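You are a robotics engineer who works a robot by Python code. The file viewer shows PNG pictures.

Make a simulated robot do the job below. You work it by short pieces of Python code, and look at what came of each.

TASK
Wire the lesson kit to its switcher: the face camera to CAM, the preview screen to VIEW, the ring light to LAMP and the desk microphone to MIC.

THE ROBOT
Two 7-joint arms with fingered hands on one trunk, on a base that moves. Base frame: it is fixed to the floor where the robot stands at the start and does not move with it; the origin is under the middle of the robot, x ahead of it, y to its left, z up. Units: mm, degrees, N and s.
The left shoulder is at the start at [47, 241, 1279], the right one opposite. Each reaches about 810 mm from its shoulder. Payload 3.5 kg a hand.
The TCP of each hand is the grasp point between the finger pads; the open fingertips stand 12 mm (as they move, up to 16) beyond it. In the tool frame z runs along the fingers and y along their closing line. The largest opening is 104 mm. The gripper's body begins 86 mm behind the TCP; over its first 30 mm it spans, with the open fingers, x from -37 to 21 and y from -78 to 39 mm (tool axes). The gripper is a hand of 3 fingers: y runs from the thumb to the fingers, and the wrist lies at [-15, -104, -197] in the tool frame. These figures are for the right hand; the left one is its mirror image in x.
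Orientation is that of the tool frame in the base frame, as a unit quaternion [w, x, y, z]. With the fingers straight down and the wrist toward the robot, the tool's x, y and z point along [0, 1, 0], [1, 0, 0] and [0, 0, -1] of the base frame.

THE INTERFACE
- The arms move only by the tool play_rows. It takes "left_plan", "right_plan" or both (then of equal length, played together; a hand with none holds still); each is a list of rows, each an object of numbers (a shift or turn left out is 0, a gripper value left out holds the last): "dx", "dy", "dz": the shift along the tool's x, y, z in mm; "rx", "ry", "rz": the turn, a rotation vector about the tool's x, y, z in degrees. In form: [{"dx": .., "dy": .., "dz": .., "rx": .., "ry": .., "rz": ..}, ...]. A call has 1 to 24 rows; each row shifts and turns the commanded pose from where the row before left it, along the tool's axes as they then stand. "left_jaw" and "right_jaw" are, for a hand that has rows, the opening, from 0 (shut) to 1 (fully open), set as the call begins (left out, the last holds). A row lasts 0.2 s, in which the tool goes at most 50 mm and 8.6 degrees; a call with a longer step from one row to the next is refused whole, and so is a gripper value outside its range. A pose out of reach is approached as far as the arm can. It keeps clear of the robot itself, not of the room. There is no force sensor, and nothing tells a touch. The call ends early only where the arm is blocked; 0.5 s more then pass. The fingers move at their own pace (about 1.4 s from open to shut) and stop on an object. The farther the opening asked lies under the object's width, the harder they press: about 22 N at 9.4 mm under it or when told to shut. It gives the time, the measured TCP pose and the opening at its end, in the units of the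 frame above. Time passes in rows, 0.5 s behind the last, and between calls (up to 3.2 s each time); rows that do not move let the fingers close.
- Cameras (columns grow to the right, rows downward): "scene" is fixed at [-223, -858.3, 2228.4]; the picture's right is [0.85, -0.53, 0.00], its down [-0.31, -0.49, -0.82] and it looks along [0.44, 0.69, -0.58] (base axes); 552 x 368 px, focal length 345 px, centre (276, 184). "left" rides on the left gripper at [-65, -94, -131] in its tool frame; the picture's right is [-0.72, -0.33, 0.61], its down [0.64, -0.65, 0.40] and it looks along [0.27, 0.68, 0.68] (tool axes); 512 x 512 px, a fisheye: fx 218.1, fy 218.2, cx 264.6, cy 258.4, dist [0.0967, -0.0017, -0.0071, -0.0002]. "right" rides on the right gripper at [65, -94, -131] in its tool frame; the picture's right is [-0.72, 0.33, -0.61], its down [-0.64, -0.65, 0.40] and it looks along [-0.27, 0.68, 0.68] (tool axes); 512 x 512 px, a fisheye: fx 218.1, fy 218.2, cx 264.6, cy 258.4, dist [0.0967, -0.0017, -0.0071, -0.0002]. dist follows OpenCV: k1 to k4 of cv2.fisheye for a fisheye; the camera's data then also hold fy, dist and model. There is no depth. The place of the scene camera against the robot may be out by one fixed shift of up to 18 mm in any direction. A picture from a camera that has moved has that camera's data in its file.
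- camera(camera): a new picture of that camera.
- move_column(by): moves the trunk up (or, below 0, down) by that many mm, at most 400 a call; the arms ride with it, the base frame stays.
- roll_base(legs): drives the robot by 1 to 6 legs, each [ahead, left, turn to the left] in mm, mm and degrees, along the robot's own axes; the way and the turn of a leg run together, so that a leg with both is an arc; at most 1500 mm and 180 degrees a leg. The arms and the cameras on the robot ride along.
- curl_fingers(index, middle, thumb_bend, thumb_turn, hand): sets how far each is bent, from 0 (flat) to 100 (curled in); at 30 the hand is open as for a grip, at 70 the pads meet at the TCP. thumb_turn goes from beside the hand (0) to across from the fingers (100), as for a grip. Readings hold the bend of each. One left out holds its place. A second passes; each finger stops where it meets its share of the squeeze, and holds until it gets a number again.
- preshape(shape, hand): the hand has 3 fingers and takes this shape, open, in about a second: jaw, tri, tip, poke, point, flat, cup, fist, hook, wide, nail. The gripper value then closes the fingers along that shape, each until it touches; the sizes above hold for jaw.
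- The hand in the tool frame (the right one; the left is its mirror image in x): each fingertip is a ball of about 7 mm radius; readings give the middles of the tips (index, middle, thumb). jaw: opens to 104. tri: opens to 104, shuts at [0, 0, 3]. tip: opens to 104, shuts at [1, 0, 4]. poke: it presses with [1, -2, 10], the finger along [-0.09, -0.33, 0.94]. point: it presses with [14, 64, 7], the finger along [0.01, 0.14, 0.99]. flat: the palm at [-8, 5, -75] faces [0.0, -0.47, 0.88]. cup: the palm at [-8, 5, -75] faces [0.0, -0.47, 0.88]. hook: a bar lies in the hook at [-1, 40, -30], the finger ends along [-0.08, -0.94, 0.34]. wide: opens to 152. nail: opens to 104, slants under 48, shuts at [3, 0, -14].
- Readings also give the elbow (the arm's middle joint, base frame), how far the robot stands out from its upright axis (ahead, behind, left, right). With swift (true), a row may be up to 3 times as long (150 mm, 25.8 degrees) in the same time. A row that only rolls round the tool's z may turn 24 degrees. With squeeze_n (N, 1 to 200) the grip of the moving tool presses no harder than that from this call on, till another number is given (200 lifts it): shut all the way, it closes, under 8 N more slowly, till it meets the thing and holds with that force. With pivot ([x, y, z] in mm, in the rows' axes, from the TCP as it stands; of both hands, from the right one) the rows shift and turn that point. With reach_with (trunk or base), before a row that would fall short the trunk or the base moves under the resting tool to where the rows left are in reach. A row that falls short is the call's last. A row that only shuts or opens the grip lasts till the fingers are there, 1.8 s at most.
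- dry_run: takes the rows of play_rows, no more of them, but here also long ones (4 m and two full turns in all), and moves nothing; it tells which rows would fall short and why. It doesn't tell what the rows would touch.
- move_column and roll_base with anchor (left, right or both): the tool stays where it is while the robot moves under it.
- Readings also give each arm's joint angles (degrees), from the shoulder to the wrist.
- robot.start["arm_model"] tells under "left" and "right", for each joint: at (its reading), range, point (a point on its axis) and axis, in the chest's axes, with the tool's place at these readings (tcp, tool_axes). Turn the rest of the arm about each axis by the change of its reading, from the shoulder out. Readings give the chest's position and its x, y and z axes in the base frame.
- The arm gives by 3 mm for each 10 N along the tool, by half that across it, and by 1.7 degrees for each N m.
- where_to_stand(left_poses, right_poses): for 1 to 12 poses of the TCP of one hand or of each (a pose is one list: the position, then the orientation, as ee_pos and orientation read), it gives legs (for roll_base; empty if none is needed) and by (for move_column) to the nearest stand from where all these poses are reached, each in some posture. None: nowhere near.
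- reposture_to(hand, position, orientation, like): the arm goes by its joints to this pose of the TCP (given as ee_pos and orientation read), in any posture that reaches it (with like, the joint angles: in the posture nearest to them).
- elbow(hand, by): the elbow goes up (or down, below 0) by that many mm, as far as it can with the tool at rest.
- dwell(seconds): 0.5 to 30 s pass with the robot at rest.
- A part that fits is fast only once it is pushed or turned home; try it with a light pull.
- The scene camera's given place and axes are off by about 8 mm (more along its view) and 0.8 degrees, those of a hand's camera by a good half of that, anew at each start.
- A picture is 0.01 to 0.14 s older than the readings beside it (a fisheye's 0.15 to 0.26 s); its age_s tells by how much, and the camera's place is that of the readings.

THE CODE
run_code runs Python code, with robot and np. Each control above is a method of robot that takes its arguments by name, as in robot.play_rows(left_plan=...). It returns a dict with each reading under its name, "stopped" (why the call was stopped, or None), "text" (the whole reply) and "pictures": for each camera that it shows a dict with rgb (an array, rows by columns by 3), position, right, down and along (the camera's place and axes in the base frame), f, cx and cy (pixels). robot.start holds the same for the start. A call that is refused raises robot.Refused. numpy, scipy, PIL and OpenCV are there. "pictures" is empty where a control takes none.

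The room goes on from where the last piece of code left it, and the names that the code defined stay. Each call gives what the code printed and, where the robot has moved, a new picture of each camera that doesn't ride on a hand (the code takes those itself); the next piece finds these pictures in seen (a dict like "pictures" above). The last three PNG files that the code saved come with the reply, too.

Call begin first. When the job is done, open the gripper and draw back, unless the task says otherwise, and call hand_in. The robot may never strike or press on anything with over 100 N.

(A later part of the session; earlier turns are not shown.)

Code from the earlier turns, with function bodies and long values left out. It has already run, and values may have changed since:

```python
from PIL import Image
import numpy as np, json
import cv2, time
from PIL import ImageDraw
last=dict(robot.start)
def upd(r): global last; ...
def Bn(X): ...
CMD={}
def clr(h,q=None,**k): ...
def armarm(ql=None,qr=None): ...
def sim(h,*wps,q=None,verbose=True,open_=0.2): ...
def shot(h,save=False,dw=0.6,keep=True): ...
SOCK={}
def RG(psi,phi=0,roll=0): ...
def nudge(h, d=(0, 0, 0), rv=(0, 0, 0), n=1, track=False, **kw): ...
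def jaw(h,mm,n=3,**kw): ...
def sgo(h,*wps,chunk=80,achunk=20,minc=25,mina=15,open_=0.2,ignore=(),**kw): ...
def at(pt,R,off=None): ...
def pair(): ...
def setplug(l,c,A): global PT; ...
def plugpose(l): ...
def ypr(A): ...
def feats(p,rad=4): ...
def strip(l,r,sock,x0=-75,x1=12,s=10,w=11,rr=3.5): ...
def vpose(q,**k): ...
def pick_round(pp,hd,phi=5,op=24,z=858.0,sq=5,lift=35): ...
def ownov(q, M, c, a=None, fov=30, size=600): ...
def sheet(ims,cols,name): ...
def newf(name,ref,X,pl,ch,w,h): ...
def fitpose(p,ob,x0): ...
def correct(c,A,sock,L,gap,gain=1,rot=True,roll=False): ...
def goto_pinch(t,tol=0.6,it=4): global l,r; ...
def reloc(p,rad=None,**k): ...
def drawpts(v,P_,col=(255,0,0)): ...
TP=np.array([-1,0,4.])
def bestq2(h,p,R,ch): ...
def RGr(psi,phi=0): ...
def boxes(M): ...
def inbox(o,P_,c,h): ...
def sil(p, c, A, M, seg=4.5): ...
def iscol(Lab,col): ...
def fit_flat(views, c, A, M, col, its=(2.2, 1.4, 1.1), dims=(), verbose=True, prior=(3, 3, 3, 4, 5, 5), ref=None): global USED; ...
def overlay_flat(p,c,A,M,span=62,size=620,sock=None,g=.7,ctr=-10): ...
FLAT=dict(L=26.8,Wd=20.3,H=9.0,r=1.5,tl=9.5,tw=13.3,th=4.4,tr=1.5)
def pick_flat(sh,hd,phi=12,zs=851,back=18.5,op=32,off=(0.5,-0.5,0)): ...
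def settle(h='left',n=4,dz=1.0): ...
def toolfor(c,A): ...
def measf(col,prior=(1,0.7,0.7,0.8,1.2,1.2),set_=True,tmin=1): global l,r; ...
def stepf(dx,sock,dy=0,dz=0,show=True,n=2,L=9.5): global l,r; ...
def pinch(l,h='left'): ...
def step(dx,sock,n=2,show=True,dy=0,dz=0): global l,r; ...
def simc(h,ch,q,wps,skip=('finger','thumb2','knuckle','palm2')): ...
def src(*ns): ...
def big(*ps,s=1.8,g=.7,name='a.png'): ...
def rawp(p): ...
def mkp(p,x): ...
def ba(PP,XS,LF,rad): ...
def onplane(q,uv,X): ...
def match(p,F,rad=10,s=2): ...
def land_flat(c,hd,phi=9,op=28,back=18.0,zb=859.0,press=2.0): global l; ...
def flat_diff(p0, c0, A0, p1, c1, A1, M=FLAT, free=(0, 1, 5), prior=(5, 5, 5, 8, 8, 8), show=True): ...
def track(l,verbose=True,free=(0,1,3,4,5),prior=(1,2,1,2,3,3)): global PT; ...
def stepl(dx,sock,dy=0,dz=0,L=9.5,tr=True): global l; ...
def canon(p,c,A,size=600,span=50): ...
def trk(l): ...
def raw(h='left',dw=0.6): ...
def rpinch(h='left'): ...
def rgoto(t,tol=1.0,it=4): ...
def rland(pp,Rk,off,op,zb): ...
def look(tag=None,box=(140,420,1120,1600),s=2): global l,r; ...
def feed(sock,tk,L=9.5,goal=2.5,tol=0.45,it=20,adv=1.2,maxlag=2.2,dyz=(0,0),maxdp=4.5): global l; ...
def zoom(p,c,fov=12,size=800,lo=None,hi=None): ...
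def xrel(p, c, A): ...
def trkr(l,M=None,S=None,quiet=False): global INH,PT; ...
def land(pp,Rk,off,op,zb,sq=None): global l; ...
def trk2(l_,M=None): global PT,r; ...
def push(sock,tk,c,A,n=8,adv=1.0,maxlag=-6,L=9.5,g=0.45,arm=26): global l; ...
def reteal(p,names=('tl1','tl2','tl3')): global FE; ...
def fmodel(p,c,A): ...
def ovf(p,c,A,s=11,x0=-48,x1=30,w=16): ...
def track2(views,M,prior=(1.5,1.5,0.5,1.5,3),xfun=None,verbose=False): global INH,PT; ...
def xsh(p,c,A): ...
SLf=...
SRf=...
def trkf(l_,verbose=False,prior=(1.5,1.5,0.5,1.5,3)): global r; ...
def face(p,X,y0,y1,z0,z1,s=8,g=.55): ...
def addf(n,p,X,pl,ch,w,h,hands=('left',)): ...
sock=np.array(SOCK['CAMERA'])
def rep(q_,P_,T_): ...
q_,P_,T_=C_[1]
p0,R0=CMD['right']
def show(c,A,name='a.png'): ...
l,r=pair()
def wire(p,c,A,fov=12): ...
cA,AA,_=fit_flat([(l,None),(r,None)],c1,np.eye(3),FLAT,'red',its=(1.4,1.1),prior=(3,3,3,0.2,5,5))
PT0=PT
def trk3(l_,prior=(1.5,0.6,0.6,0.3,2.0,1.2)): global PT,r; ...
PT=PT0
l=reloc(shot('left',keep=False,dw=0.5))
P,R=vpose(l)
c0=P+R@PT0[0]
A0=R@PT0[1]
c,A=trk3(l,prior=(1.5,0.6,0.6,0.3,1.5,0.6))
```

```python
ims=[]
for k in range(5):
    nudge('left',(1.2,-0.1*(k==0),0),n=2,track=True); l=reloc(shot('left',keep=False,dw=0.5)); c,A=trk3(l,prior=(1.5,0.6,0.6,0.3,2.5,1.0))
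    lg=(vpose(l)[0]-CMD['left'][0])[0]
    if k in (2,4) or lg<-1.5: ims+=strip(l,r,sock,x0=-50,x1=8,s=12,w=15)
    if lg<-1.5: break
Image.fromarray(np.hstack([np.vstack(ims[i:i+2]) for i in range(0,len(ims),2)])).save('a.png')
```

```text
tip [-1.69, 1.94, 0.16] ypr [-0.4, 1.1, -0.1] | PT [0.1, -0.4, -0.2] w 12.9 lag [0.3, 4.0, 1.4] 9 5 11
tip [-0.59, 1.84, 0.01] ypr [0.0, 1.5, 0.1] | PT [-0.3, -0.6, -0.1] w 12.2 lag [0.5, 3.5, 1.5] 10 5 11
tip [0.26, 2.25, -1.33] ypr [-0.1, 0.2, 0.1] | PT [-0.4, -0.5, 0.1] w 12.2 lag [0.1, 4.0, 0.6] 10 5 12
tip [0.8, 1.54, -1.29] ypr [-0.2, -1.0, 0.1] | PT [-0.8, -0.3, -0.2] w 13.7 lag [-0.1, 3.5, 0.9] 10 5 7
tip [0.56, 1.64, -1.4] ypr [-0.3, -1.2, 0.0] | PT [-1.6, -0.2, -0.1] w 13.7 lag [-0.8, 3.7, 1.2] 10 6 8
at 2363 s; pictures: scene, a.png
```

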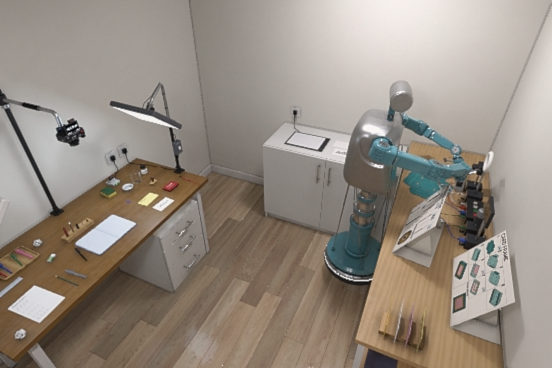

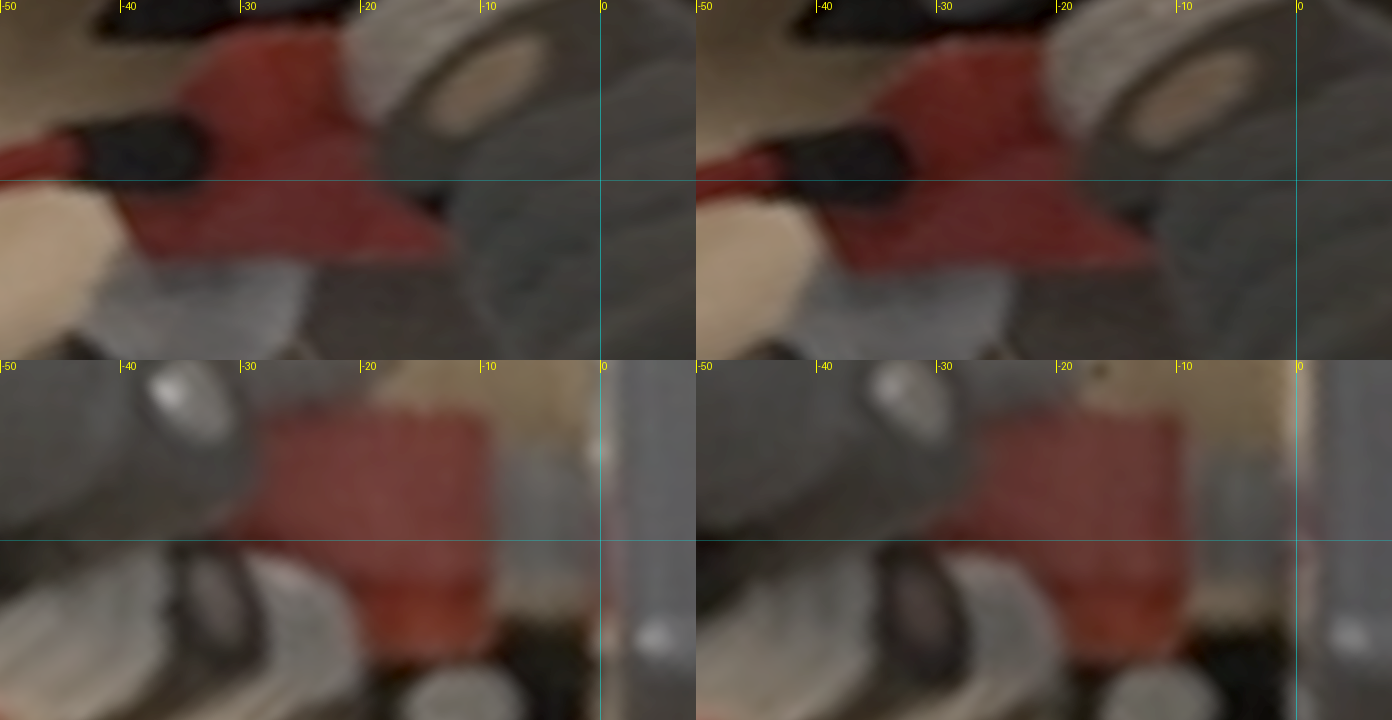

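```python
nudge('left',(-3.2,0,0),n=2,track=True)
tk=lambda l_:trk3(l_,prior=(1.5,0.6,0.6,0.3,2.0,0.7))
c,A=feed(sock,tk,goal=2.2,tol=0.5,it=16,adv=1.0,maxlag=2.0,maxdp=6)
Image.fromarray(np.vstack(strip(l,r,sock,x0=-50,x1=8,s=14,w=15))).save('a.png')
```

```text
tip [-0.01, -0.1, 0.36] ypr [-1.1, 2.5, 0.0] | PT [0.1, -0.4, -0.8] w 13.0 lag [0.7, 2.0, 1.0] 10 5 10
tip [0.93, -0.6, 1.25] ypr [-1.1, 3.9, 0.1] | PT [-0.0, 0.5, -0.3] w 13.0 lag [0.5, 2.3, 2.3] 11 5 6
tip [1.7, -0.88, 0.64] ypr [-1.2, 3.2, 0.0] | PT [0.2, 0.1, -1.1] w 13.9 lag [0.5, 1.7, 1.0] 10 5 4
tip [2.18, -0.88, 0.68] ypr [-1.2, 3.6, 0.3] | PT [0.1, 0.6, -0.5] w 12.9 lag [-0.2, 2.2, 1.6] 10 5 7
tip [1.88, -0.51, 0.4] ypr [-1.1, 2.7, 0.0] | PT [-0.4, 0.1, -1.1] w 13.1 lag [-0.8, 2.0, 1.2] 10 5 10
tip [2.63, -0.67, 0.23] ypr [-1.3, 2.4, -0.0] | PT [-0.3, -0.4, -1.4] w 13.2 lag [-1.0, 1.4, 0.8] 9 5 7
at 2371 s; pictures: scene, a.png
```

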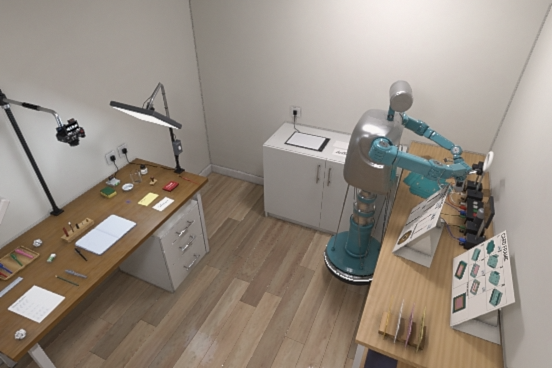

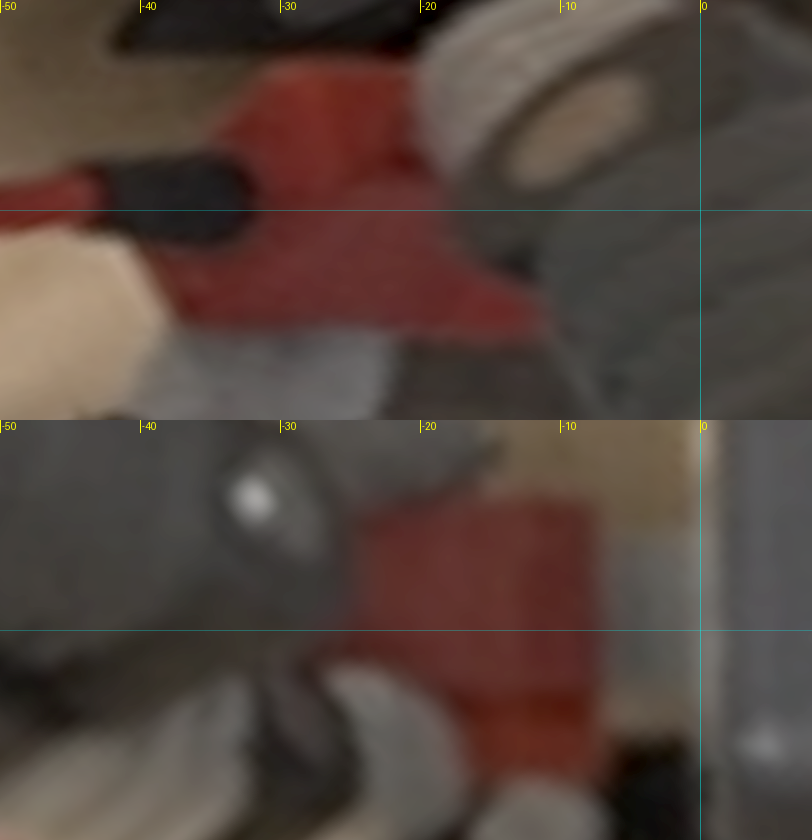

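```python
ims=[]
def pstep(dx,dy=0,dz=0,sh=False):
    global l,c,A
    nudge('left',(dx,dy,dz),n=2,track=True); l=reloc(shot('left',keep=False,dw=0.5)); c,A=trk3(l,prior=(2,0.6,0.6,0.3,2.0,0.7))
    if sh: ims.extend(strip(l,r,sock,x0=-50,x1=8,s=12,w=15))
    return (vpose(l)[0]-CMD['left'][0])[0]
pstep(0.8,0.5,0.9)
for k in range(4):
    m=c-A[:,0]*15-sock
    lg=pstep(1.2,np.clip(-0.5*m[1],-.6,.6),np.clip(-0.6*m[2],-.8,.8),sh=k in(1,3))
    if lg<-6: break
Image.fromarray(np.hstack([np.vstack(ims[i:i+2]) for i in range(0,len(ims),2)])).save('a.png')
```

```text
tip [2.72, -0.69, 0.64] ypr [-1.3, 1.9, 0.0] | PT [-0.6, 0.0, -1.0] w 13.2 lag [-1.6, 1.3, 0.9] 9 5 7
tip [2.58, -0.32, 1.46] ypr [-1.3, 2.2, -0.1] | PT [-1.0, 0.4, -1.0] w 13.2 lag [-2.6, 2.0, 1.8] 10 5 4
tip [3.48, -0.82, 0.28] ypr [-1.4, 2.3, -0.1] | PT [-1.0, 0.4, -1.1] w 13.2 lag [-2.8, 1.6, 0.8] 9 5 5
tip [3.93, -0.57, 0.53] ypr [-1.6, 2.3, -0.2] | PT [-0.9, 0.2, -1.6] w 13.2 lag [-3.4, 1.6, 0.2] 9 5 5
tip [4.35, -0.43, 1.29] ypr [-1.5, 1.8, -0.1] | PT [-0.9, -0.1, -1.5] w 13.2 lag [-4.3, 1.5, 0.9] 9 5 7
at 2376 s; pictures: scene, a.png
```

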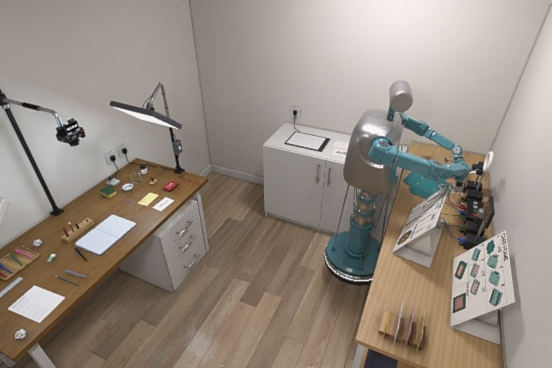

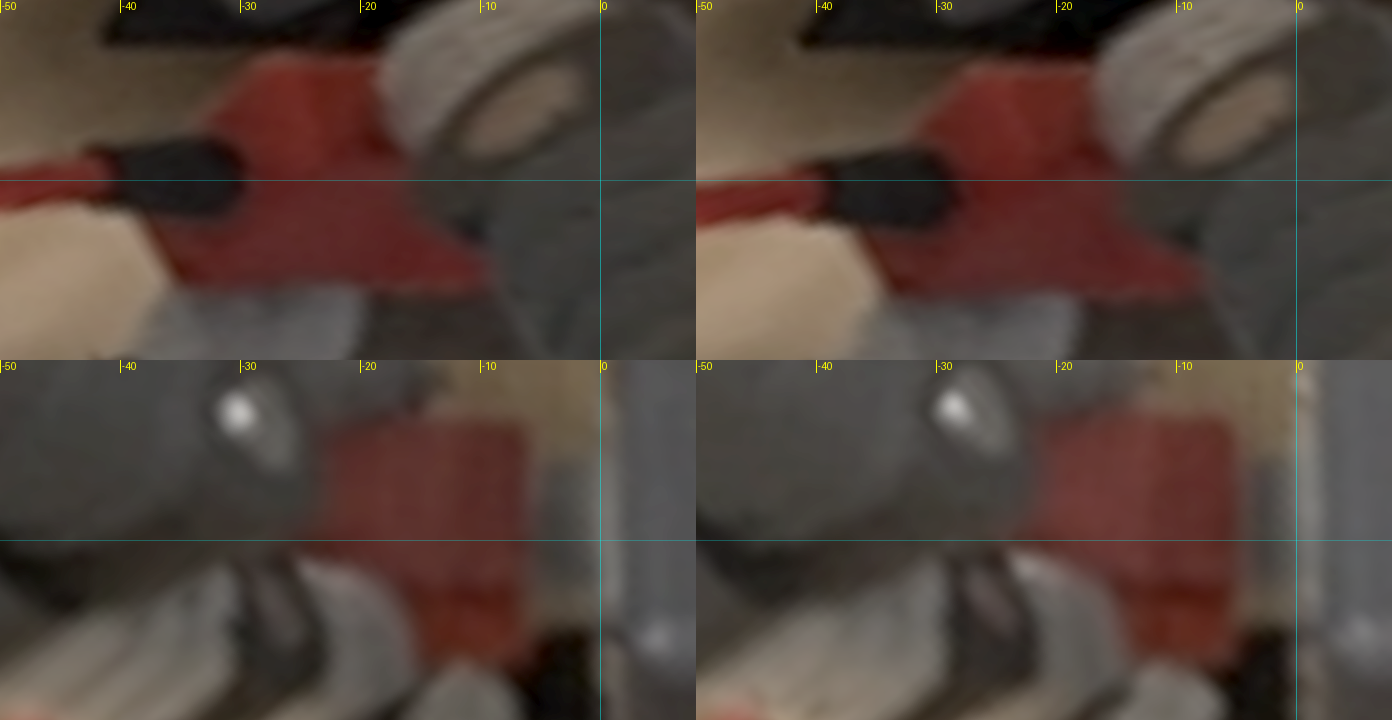

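```python
ims=[]
for k in range(7):
    lg=step(1.2,sock,dz=-0.1*(k==0),show=True)
    if lg<-6.3: break
n=len(ims)//2; Image.fromarray(np.hstack([np.vstack(ims[2*i:2*i+2]) for i in (max(0,n-3),n-1)])).save('a.png')
```

```text
pinch [-18.7   1.    3.3] lag [-4.6  1.1  0.3] 13.3 9
pinch [-16.1   1.    3.3] lag [-3.2  1.1  0.3] 13.3 9
pinch [-15.7   1.2   3.6] lag [-4.   1.3  0.7] 13.3 9
pinch [-14.7   1.6   3.6] lag [-4.2  1.7  0.7] 13.3 9
pinch [-14.4   1.3   3.4] lag [-5.1  1.4  0.5] 13.4 9
pinch [-14.3   1.4   3.2] lag [-6.2  1.5  0.3] 13.4 9
pinch [-14.    1.2   3.1] lag [-7.1  1.3  0.2] 13.4 9
at 2385 s; pictures: scene, a.png
```

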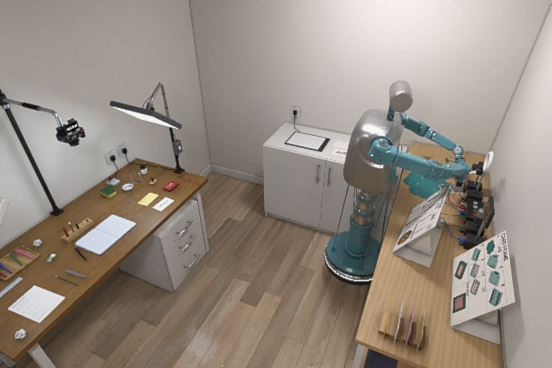

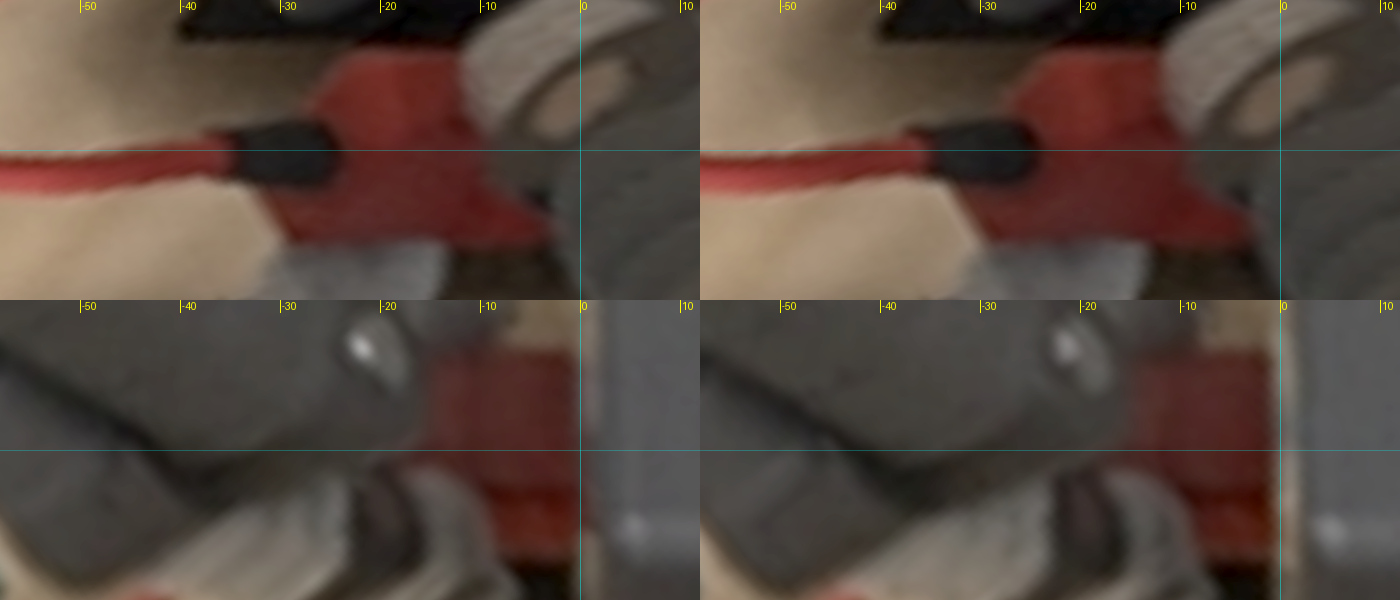

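```python
ims=[]
step(-4,sock,dy=-0.8,dz=-0.4,show=False); step(-3.8,sock,dy=-0.8,dz=-0.5,show=False); step(-1.4,sock,show=False)
nudge('left',(1.0,0,0),n=1,track=True)
jaw('left',30,4); print(last['left_width'])
nudge('left',(-5,0,9),n=2,track=True); nudge('left',(-22,0,24),n=4,track=True)
l,r=pair(); print(pinch(l)-sock)
Image.fromarray(np.vstack(strip(l,r,sock,x0=-58,x1=22,s=12,w=15))).save('a.png'); big(l,r,s=1.5,name='b.png')
```

```text
pinch [-14.7   1.2   2.9] lag [-3.9  2.1  0.4] 13.4 9
pinch [-15.5   1.3   2.8] lag [-0.9  3.   0.7] 13.3 9
pinch [-15.7   1.2   2.7] lag [0.3 2.9 0.6] 13.4 9
28.0
[-39.8   0.2  34.8]
at 2394 s; pictures: scene, a.png, b.png
```

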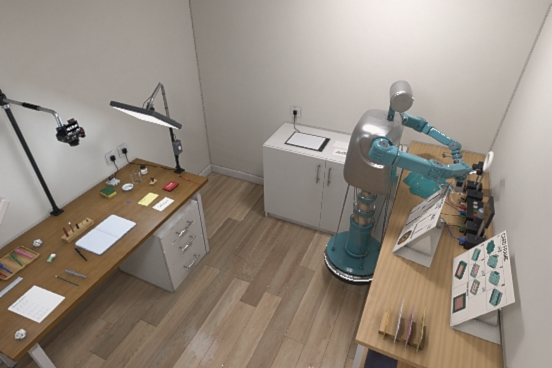

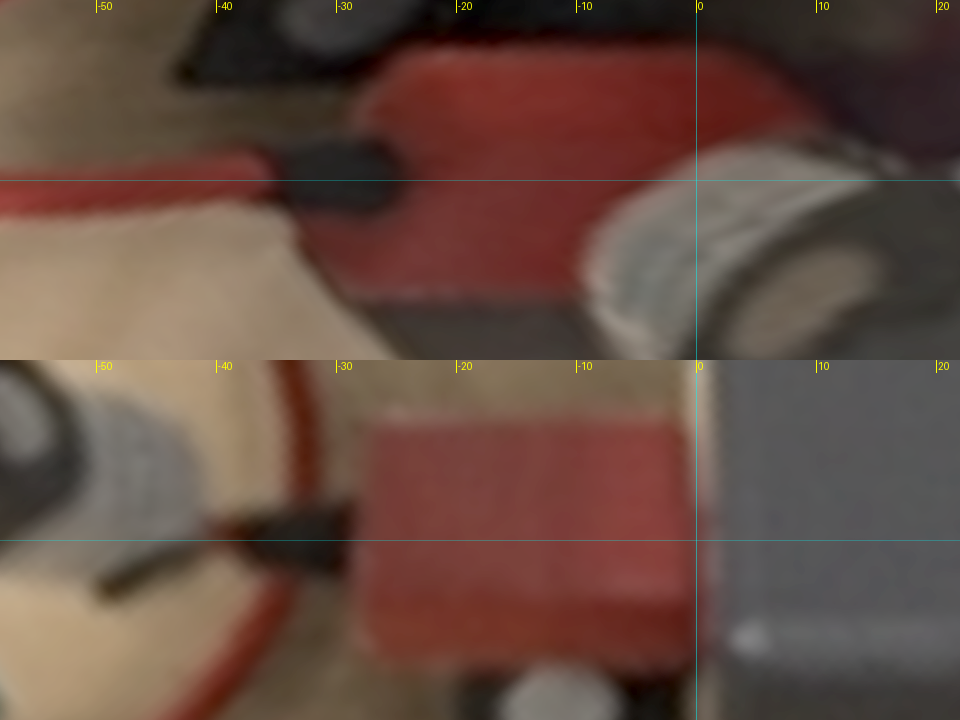

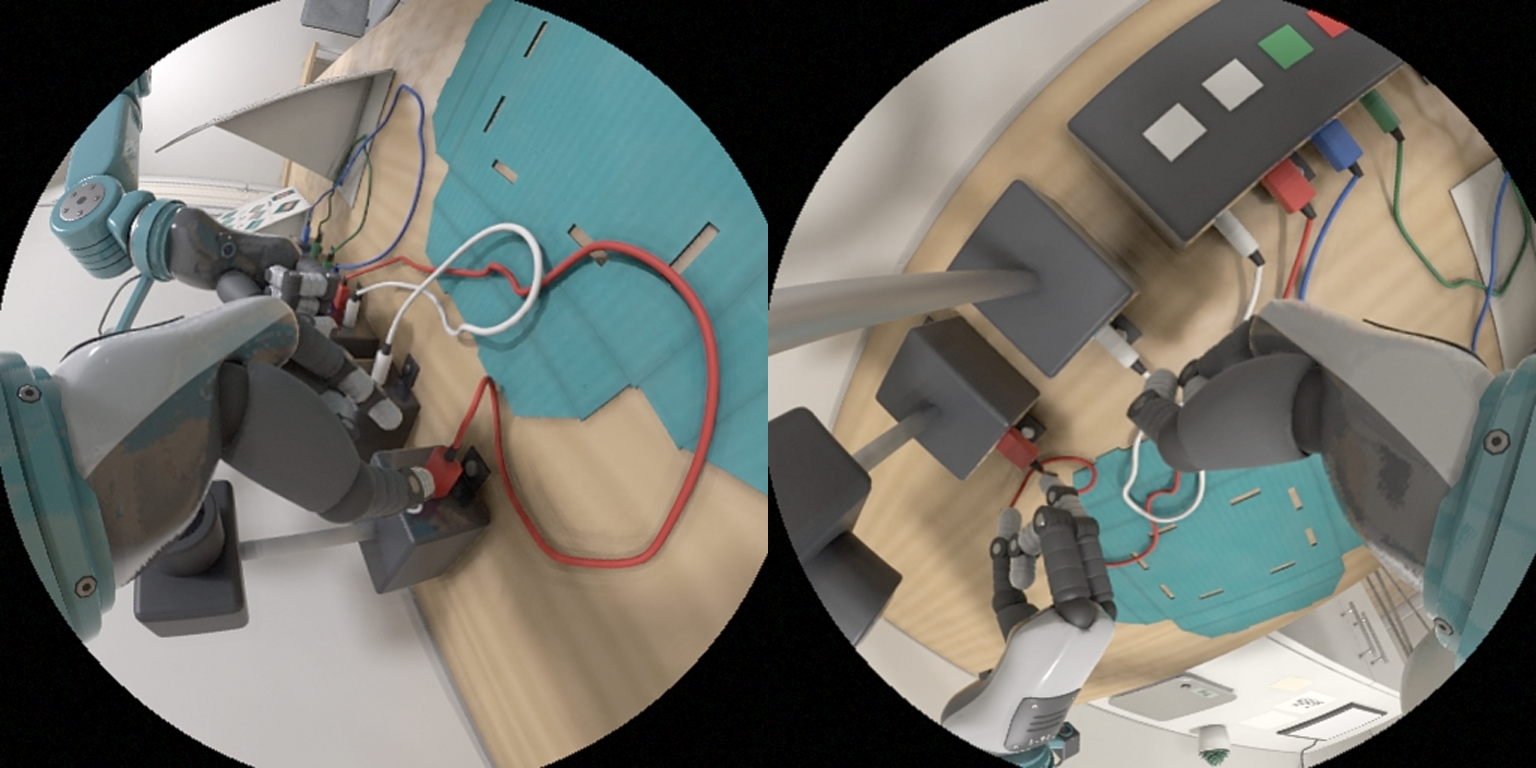

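```python
sgo('left',at((280,1320,960),RG(0,30),TP),minc=20)
sgo('left',at((220,1380,1030),RG(15,30),TP),minc=25)
r=reloc(shot('right',keep=False)); l=raw('left')
rows=[]
for ks in (('CAMERA','POWER'),('LAMP','CAM'),('VIEW','MIC')):
    row=[]
    for k in ks:
        I=Image.fromarray(strip(r,r,SOCK[k],x0=-48,x1=10,s=10,w=13)[0]); ImageDraw.Draw(I).text((4,240),k,fill=(255,255,0)); row.append(np.array(I))
    rows.append(np.hstack(row))
Image.fromarray(np.vstack(rows)).save('a.png'); big(l,r,s=1.5,name='b.png')
```

```text
left at [ 276.8 1324.4  962.6] err [-2.   4.4 -1.4] w 28.0 q [50, 70, -62, 109, 93, -38, -75] min clear (71, 'camhead', 'finger')
left at [ 216.8 1382.8 1033.3] err [-2.1  3.1 -0.7] w 28.0 q [48, 93, -59, 128, 89, -30, -53] min clear (120, 'camhead', 'finger')
at 2399 s; pictures: scene, a.png, b.png
```

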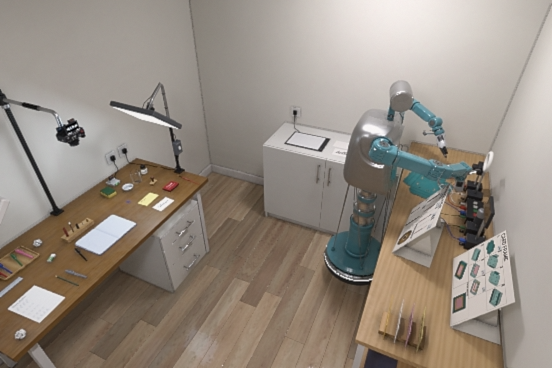

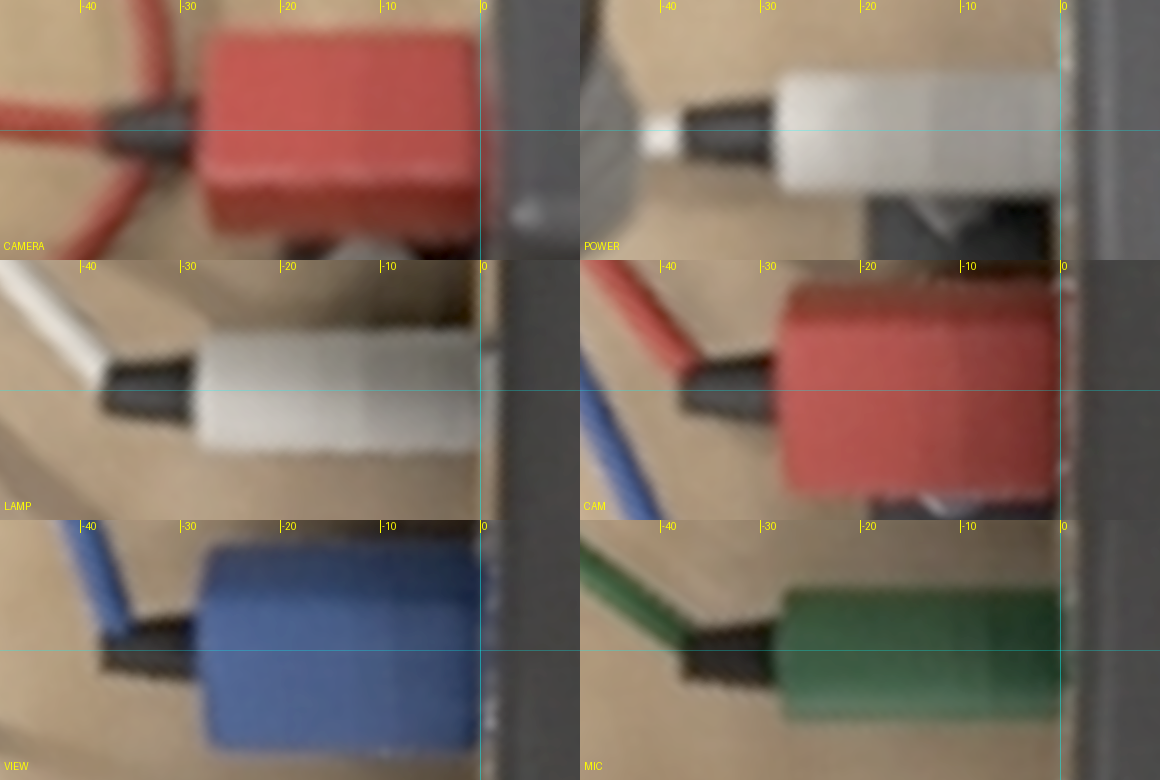

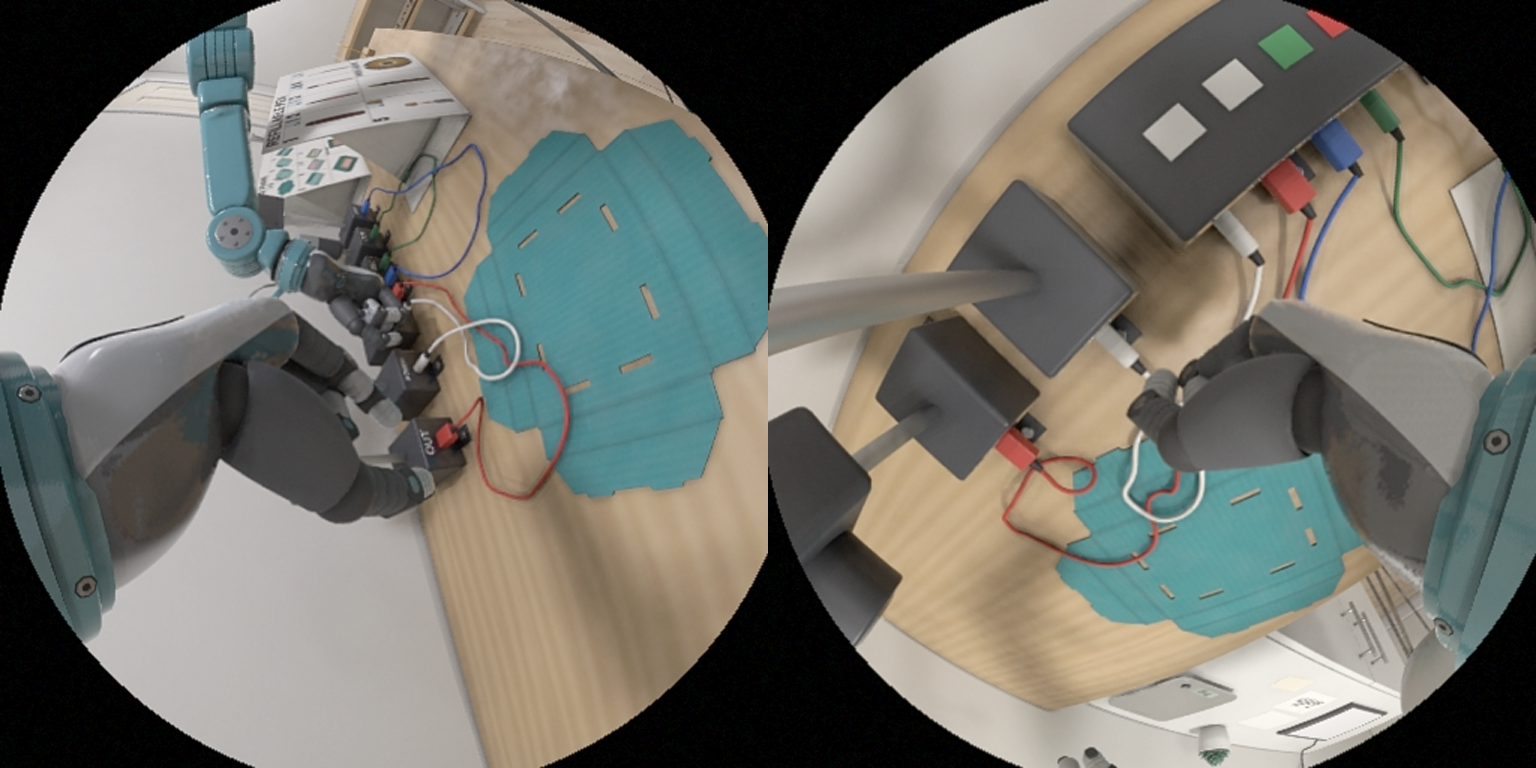

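```python
p1,R1=CMD['right']
sim('right',(P_+(-25,-10,35),T_),(np.array([315,1057,985.]),R0),(np.array([320,1050,1090.]),R0),(np.array([333,1050,1250.]),R0))
```

```text
[ 307.2 1199.4  964.9] ok q [85, 0, -101, 66, 94, -54, 151] margin 21 clear (39, 'card', 'fore') arms (168, 'finger', 'thumb2')
[ 315. 1057.  985.] ok q [93, 7, -103, 62, 101, -80, 120] margin 30 clear (40, 'card', 'fore') arms (190, 'finger', 'thumb2')
[ 320. 1050. 1090.] ok q [103, 9, -98, 63, 106, -90, 120] margin 25 clear (58, 'ring', 'cam') arms (283, 'finger', 'thumb2')
[ 333. 1050. 1250.] ok q [116, -2, -93, 37, 112, -109, 108] margin 6 clear (98, 'card', 'knuckle') arms (300, 'knuckle', 'thumb2')
at 2399 s; pictures: none, as the robot has not moved
```

```python
sgo('right',(P_+(-25,-10,35),T_),(np.array([315,1057,990.]),R0),minc=22,chunk=50,step=15)
r=reloc(shot('right',keep=False)); print(r['nf'],Bn(r['position'])); rA=r
sgo('right',(np.array([320,1050,1090.]),R0),minc=22,chunk=50,step=20)
r=reloc(shot('right',keep=False)); print(r['nf'],Bn(r['position']))
rows=[]
for p in (rA,r):
    row=[]
    for k in ('MICRO','SCREEN'):
        I=Image.fromarray(strip(p,p,SOCK[k],x0=-48,x1=10,s=10,w=13)[0]); ImageDraw.Draw(I).text((4,240),k,fill=(255,255,0)); row.append(np.array(I))
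    rows.append(np.hstack(row))
Image.fromarray(np.vstack(rows)).save('a.png'); big(rA,r,s=1.5,name='b.png')
```

```text
right at [ 316.1 1054.2  990.9] err [ 1.1 -2.8  0.9] w 0.0 q [89, 8, -95, 62, 94, -85, 120] min clear (31, 'card', 'fore')
5 [ 391.1 1070.5 1142.3]
right at [ 319.  1047.8 1091.6] err [-1.  -2.2  1.6] w 0.0 q [98, 9, -90, 63, 99, -95, 121] min clear (64, 'ring', 'cam')
6 [ 395.5 1064.9 1243.3]
at 2408 s; pictures: scene, a.png, b.png
```

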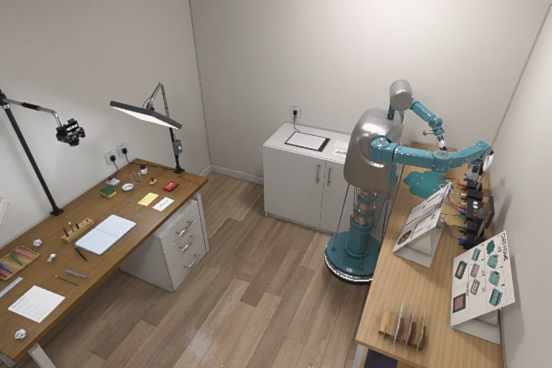

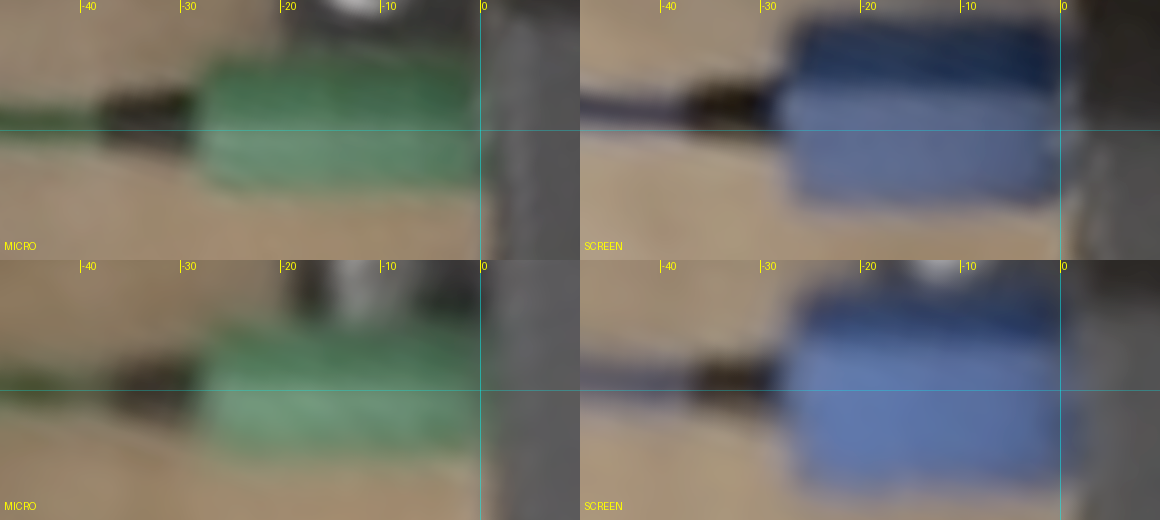

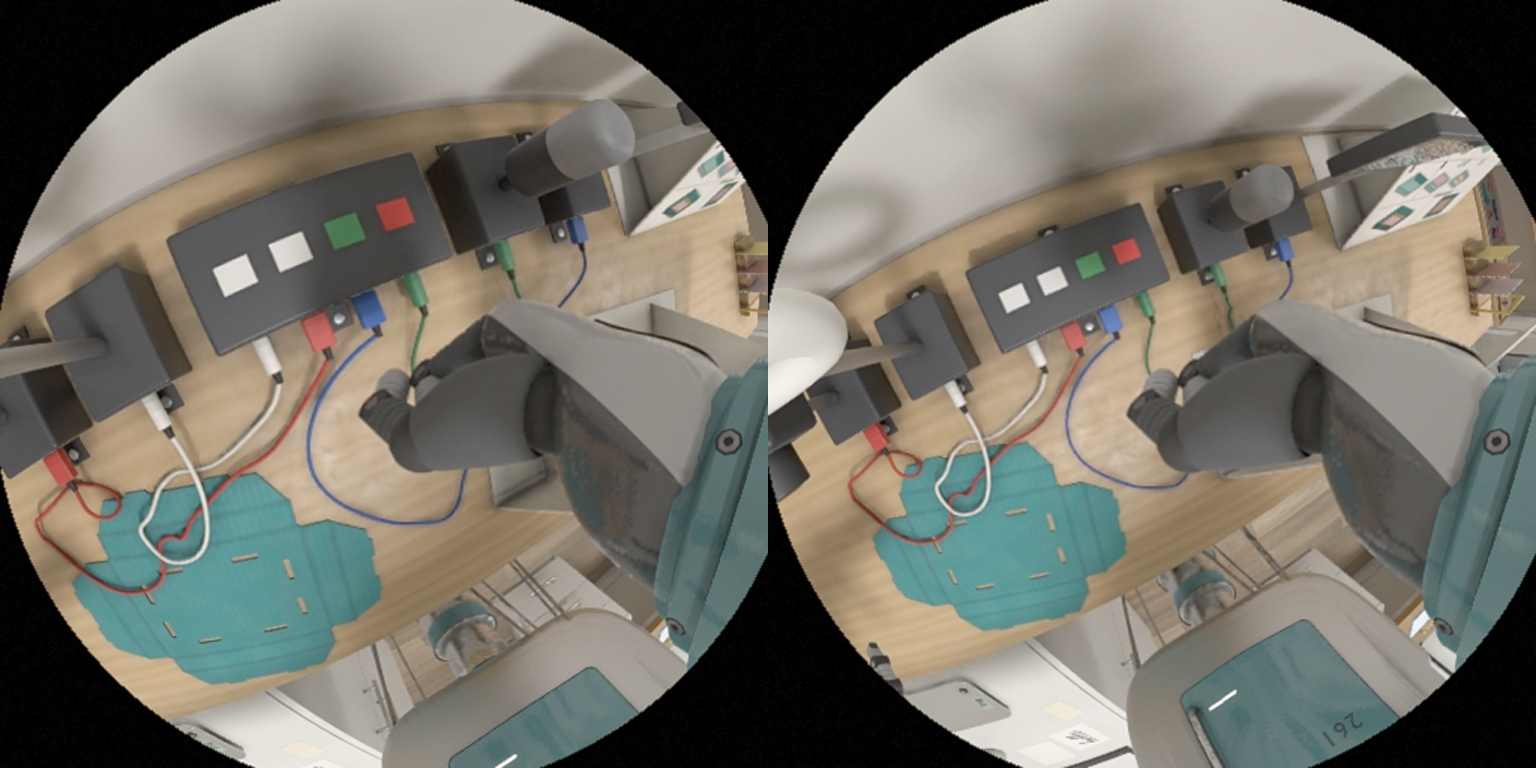

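```python
sim('right',(np.array([270,1055,1190.]),R0),open_=1.0); sim('left',at((190,1440,1090),RG(25,30),TP),open_=1.0)
sgo('left',at((190,1440,1090),RG(25,30),TP),minc=40)
sgo('right',(np.array([270,1055,1190.]),R0),minc=40,chunk=50,step=20)
print(clr('right',last['right_joint angles'],open_=1.0)[:2],clr('left',last['left_joint angles'],open_=1.0)[:2],armarm())
```

```text
[ 270. 1055. 1190.] ok q [107, 12, -84, 75, 106, -103, 131] margin 12 clear (76, 'card', 'finger') arms (294, 'knuckle', 'thumb2')
[ 189.  1439.5 1094. ] ok q [52, 109, -58, 132, 102, -29, -55] margin 12 clear (149, 'camhead', 'finger') arms (309, 'knuckle', 'thumb2')
left at [ 190.1 1442.9 1093. ] err [ 1.1  3.4 -1. ] w 28.0 q [52, 109, -58, 131, 102, -29, -56] min clear (171, 'camhead', 'finger')
right at [ 269.6 1052.1 1187.7] err [-0.4 -2.9 -2.3] w 0.0 q [107, 12, -85, 75, 107, -103, 131] min clear (87, 'card', 'knuckle')
[(84, 'card', 'finger'), (168, 'wall', 'cam')] [(181, 'camhead', 'finger'), (195, 'wall', 'upper')] (343, 'knuckle', 'thumb2')
at 2413 s; pictures: scene
```

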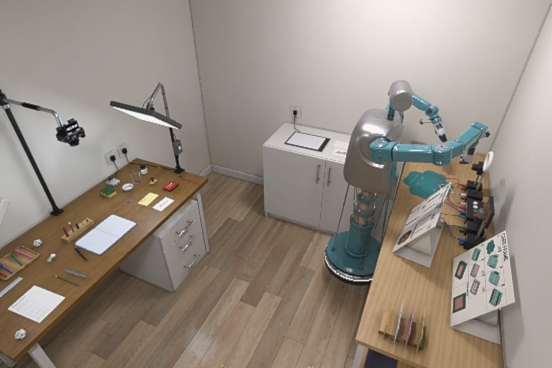

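```python
upd(robot.preshape(shape='jaw',hand='right')); upd(robot.preshape(shape='jaw',hand='left'))
upd(robot.dwell(seconds=4)); print(last['left_width'],last['right_width'])
l=raw('left'); r=raw('right'); big(l,r,s=1.5,name='a.png')
Image.fromarray(np.vstack([face(p,390.5,700,1360,845,925,s=2.2,g=.6) for p in (l,r)])).save('b.png')
s0=robot.start['pictures']['scene']['rgb']; s1=robot.camera(camera='scene')['pictures']['scene']['rgb']
Image.fromarray(np.hstack([cv2.resize(s,None,fx=1.4,fy=1.4,interpolation=cv2.INTER_CUBIC) for s in (s0,s1)])).save('c.png')
```

```text
98.0 99.2
at 2422 s; pictures: scene, a.png, b.png, c.png
```

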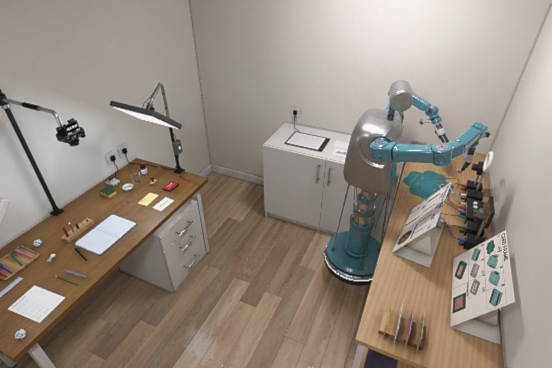

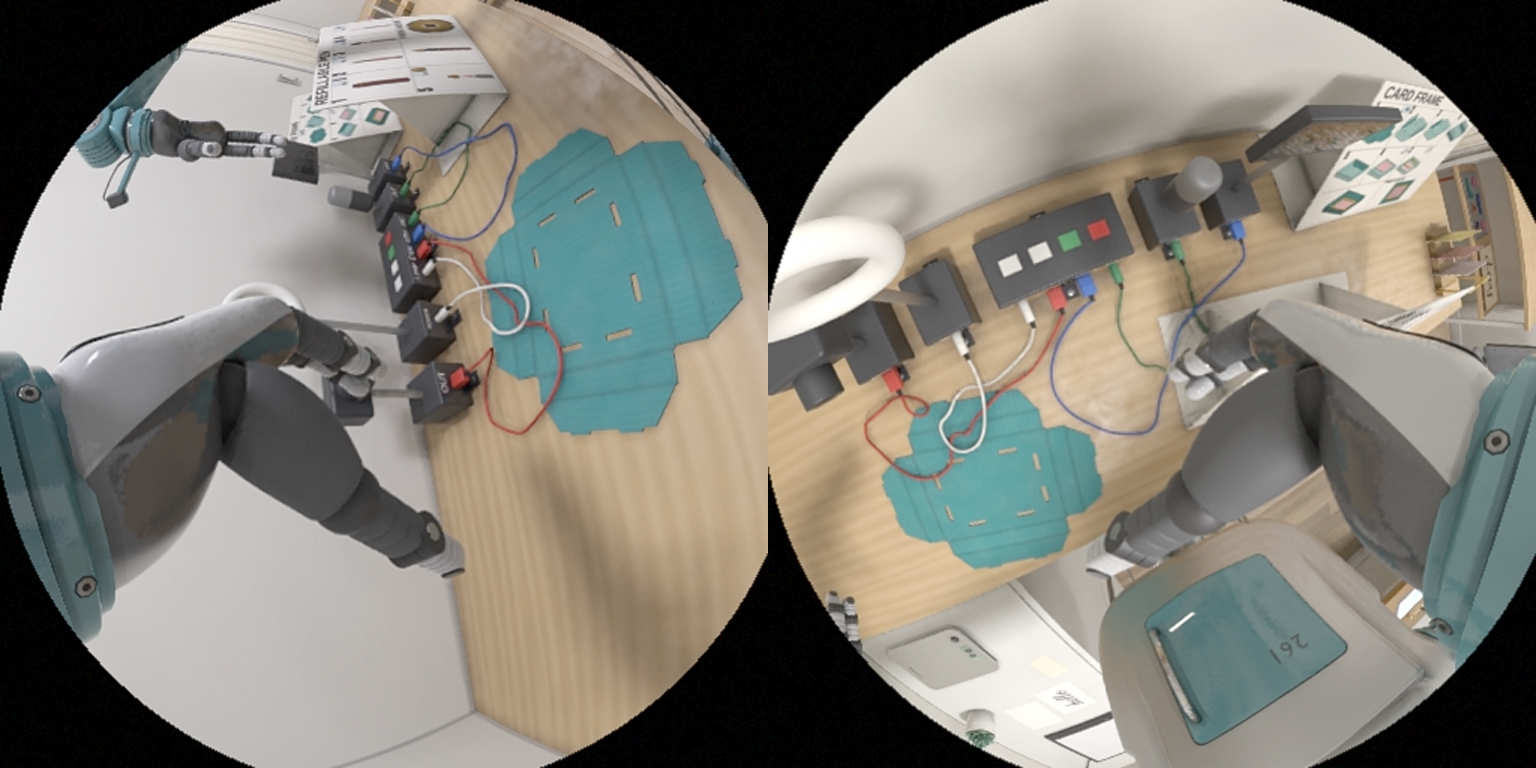

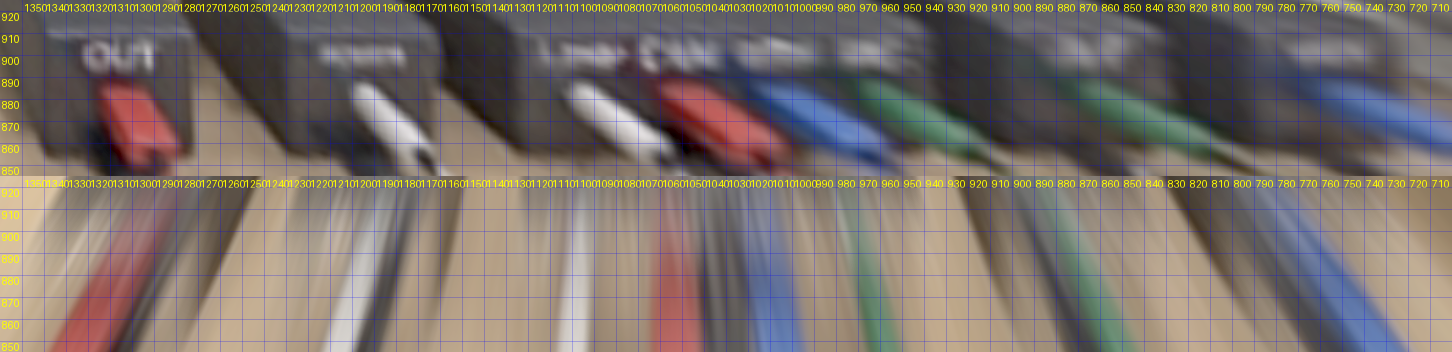

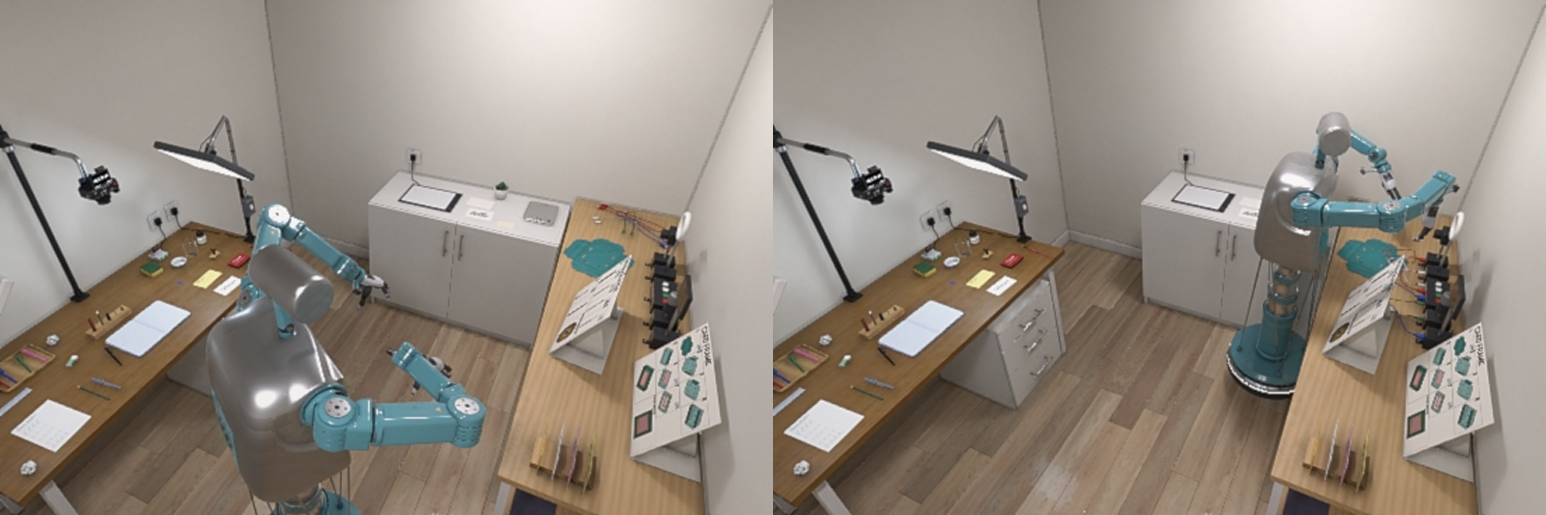

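Request:
hand_in()

```text
Handed in.
```

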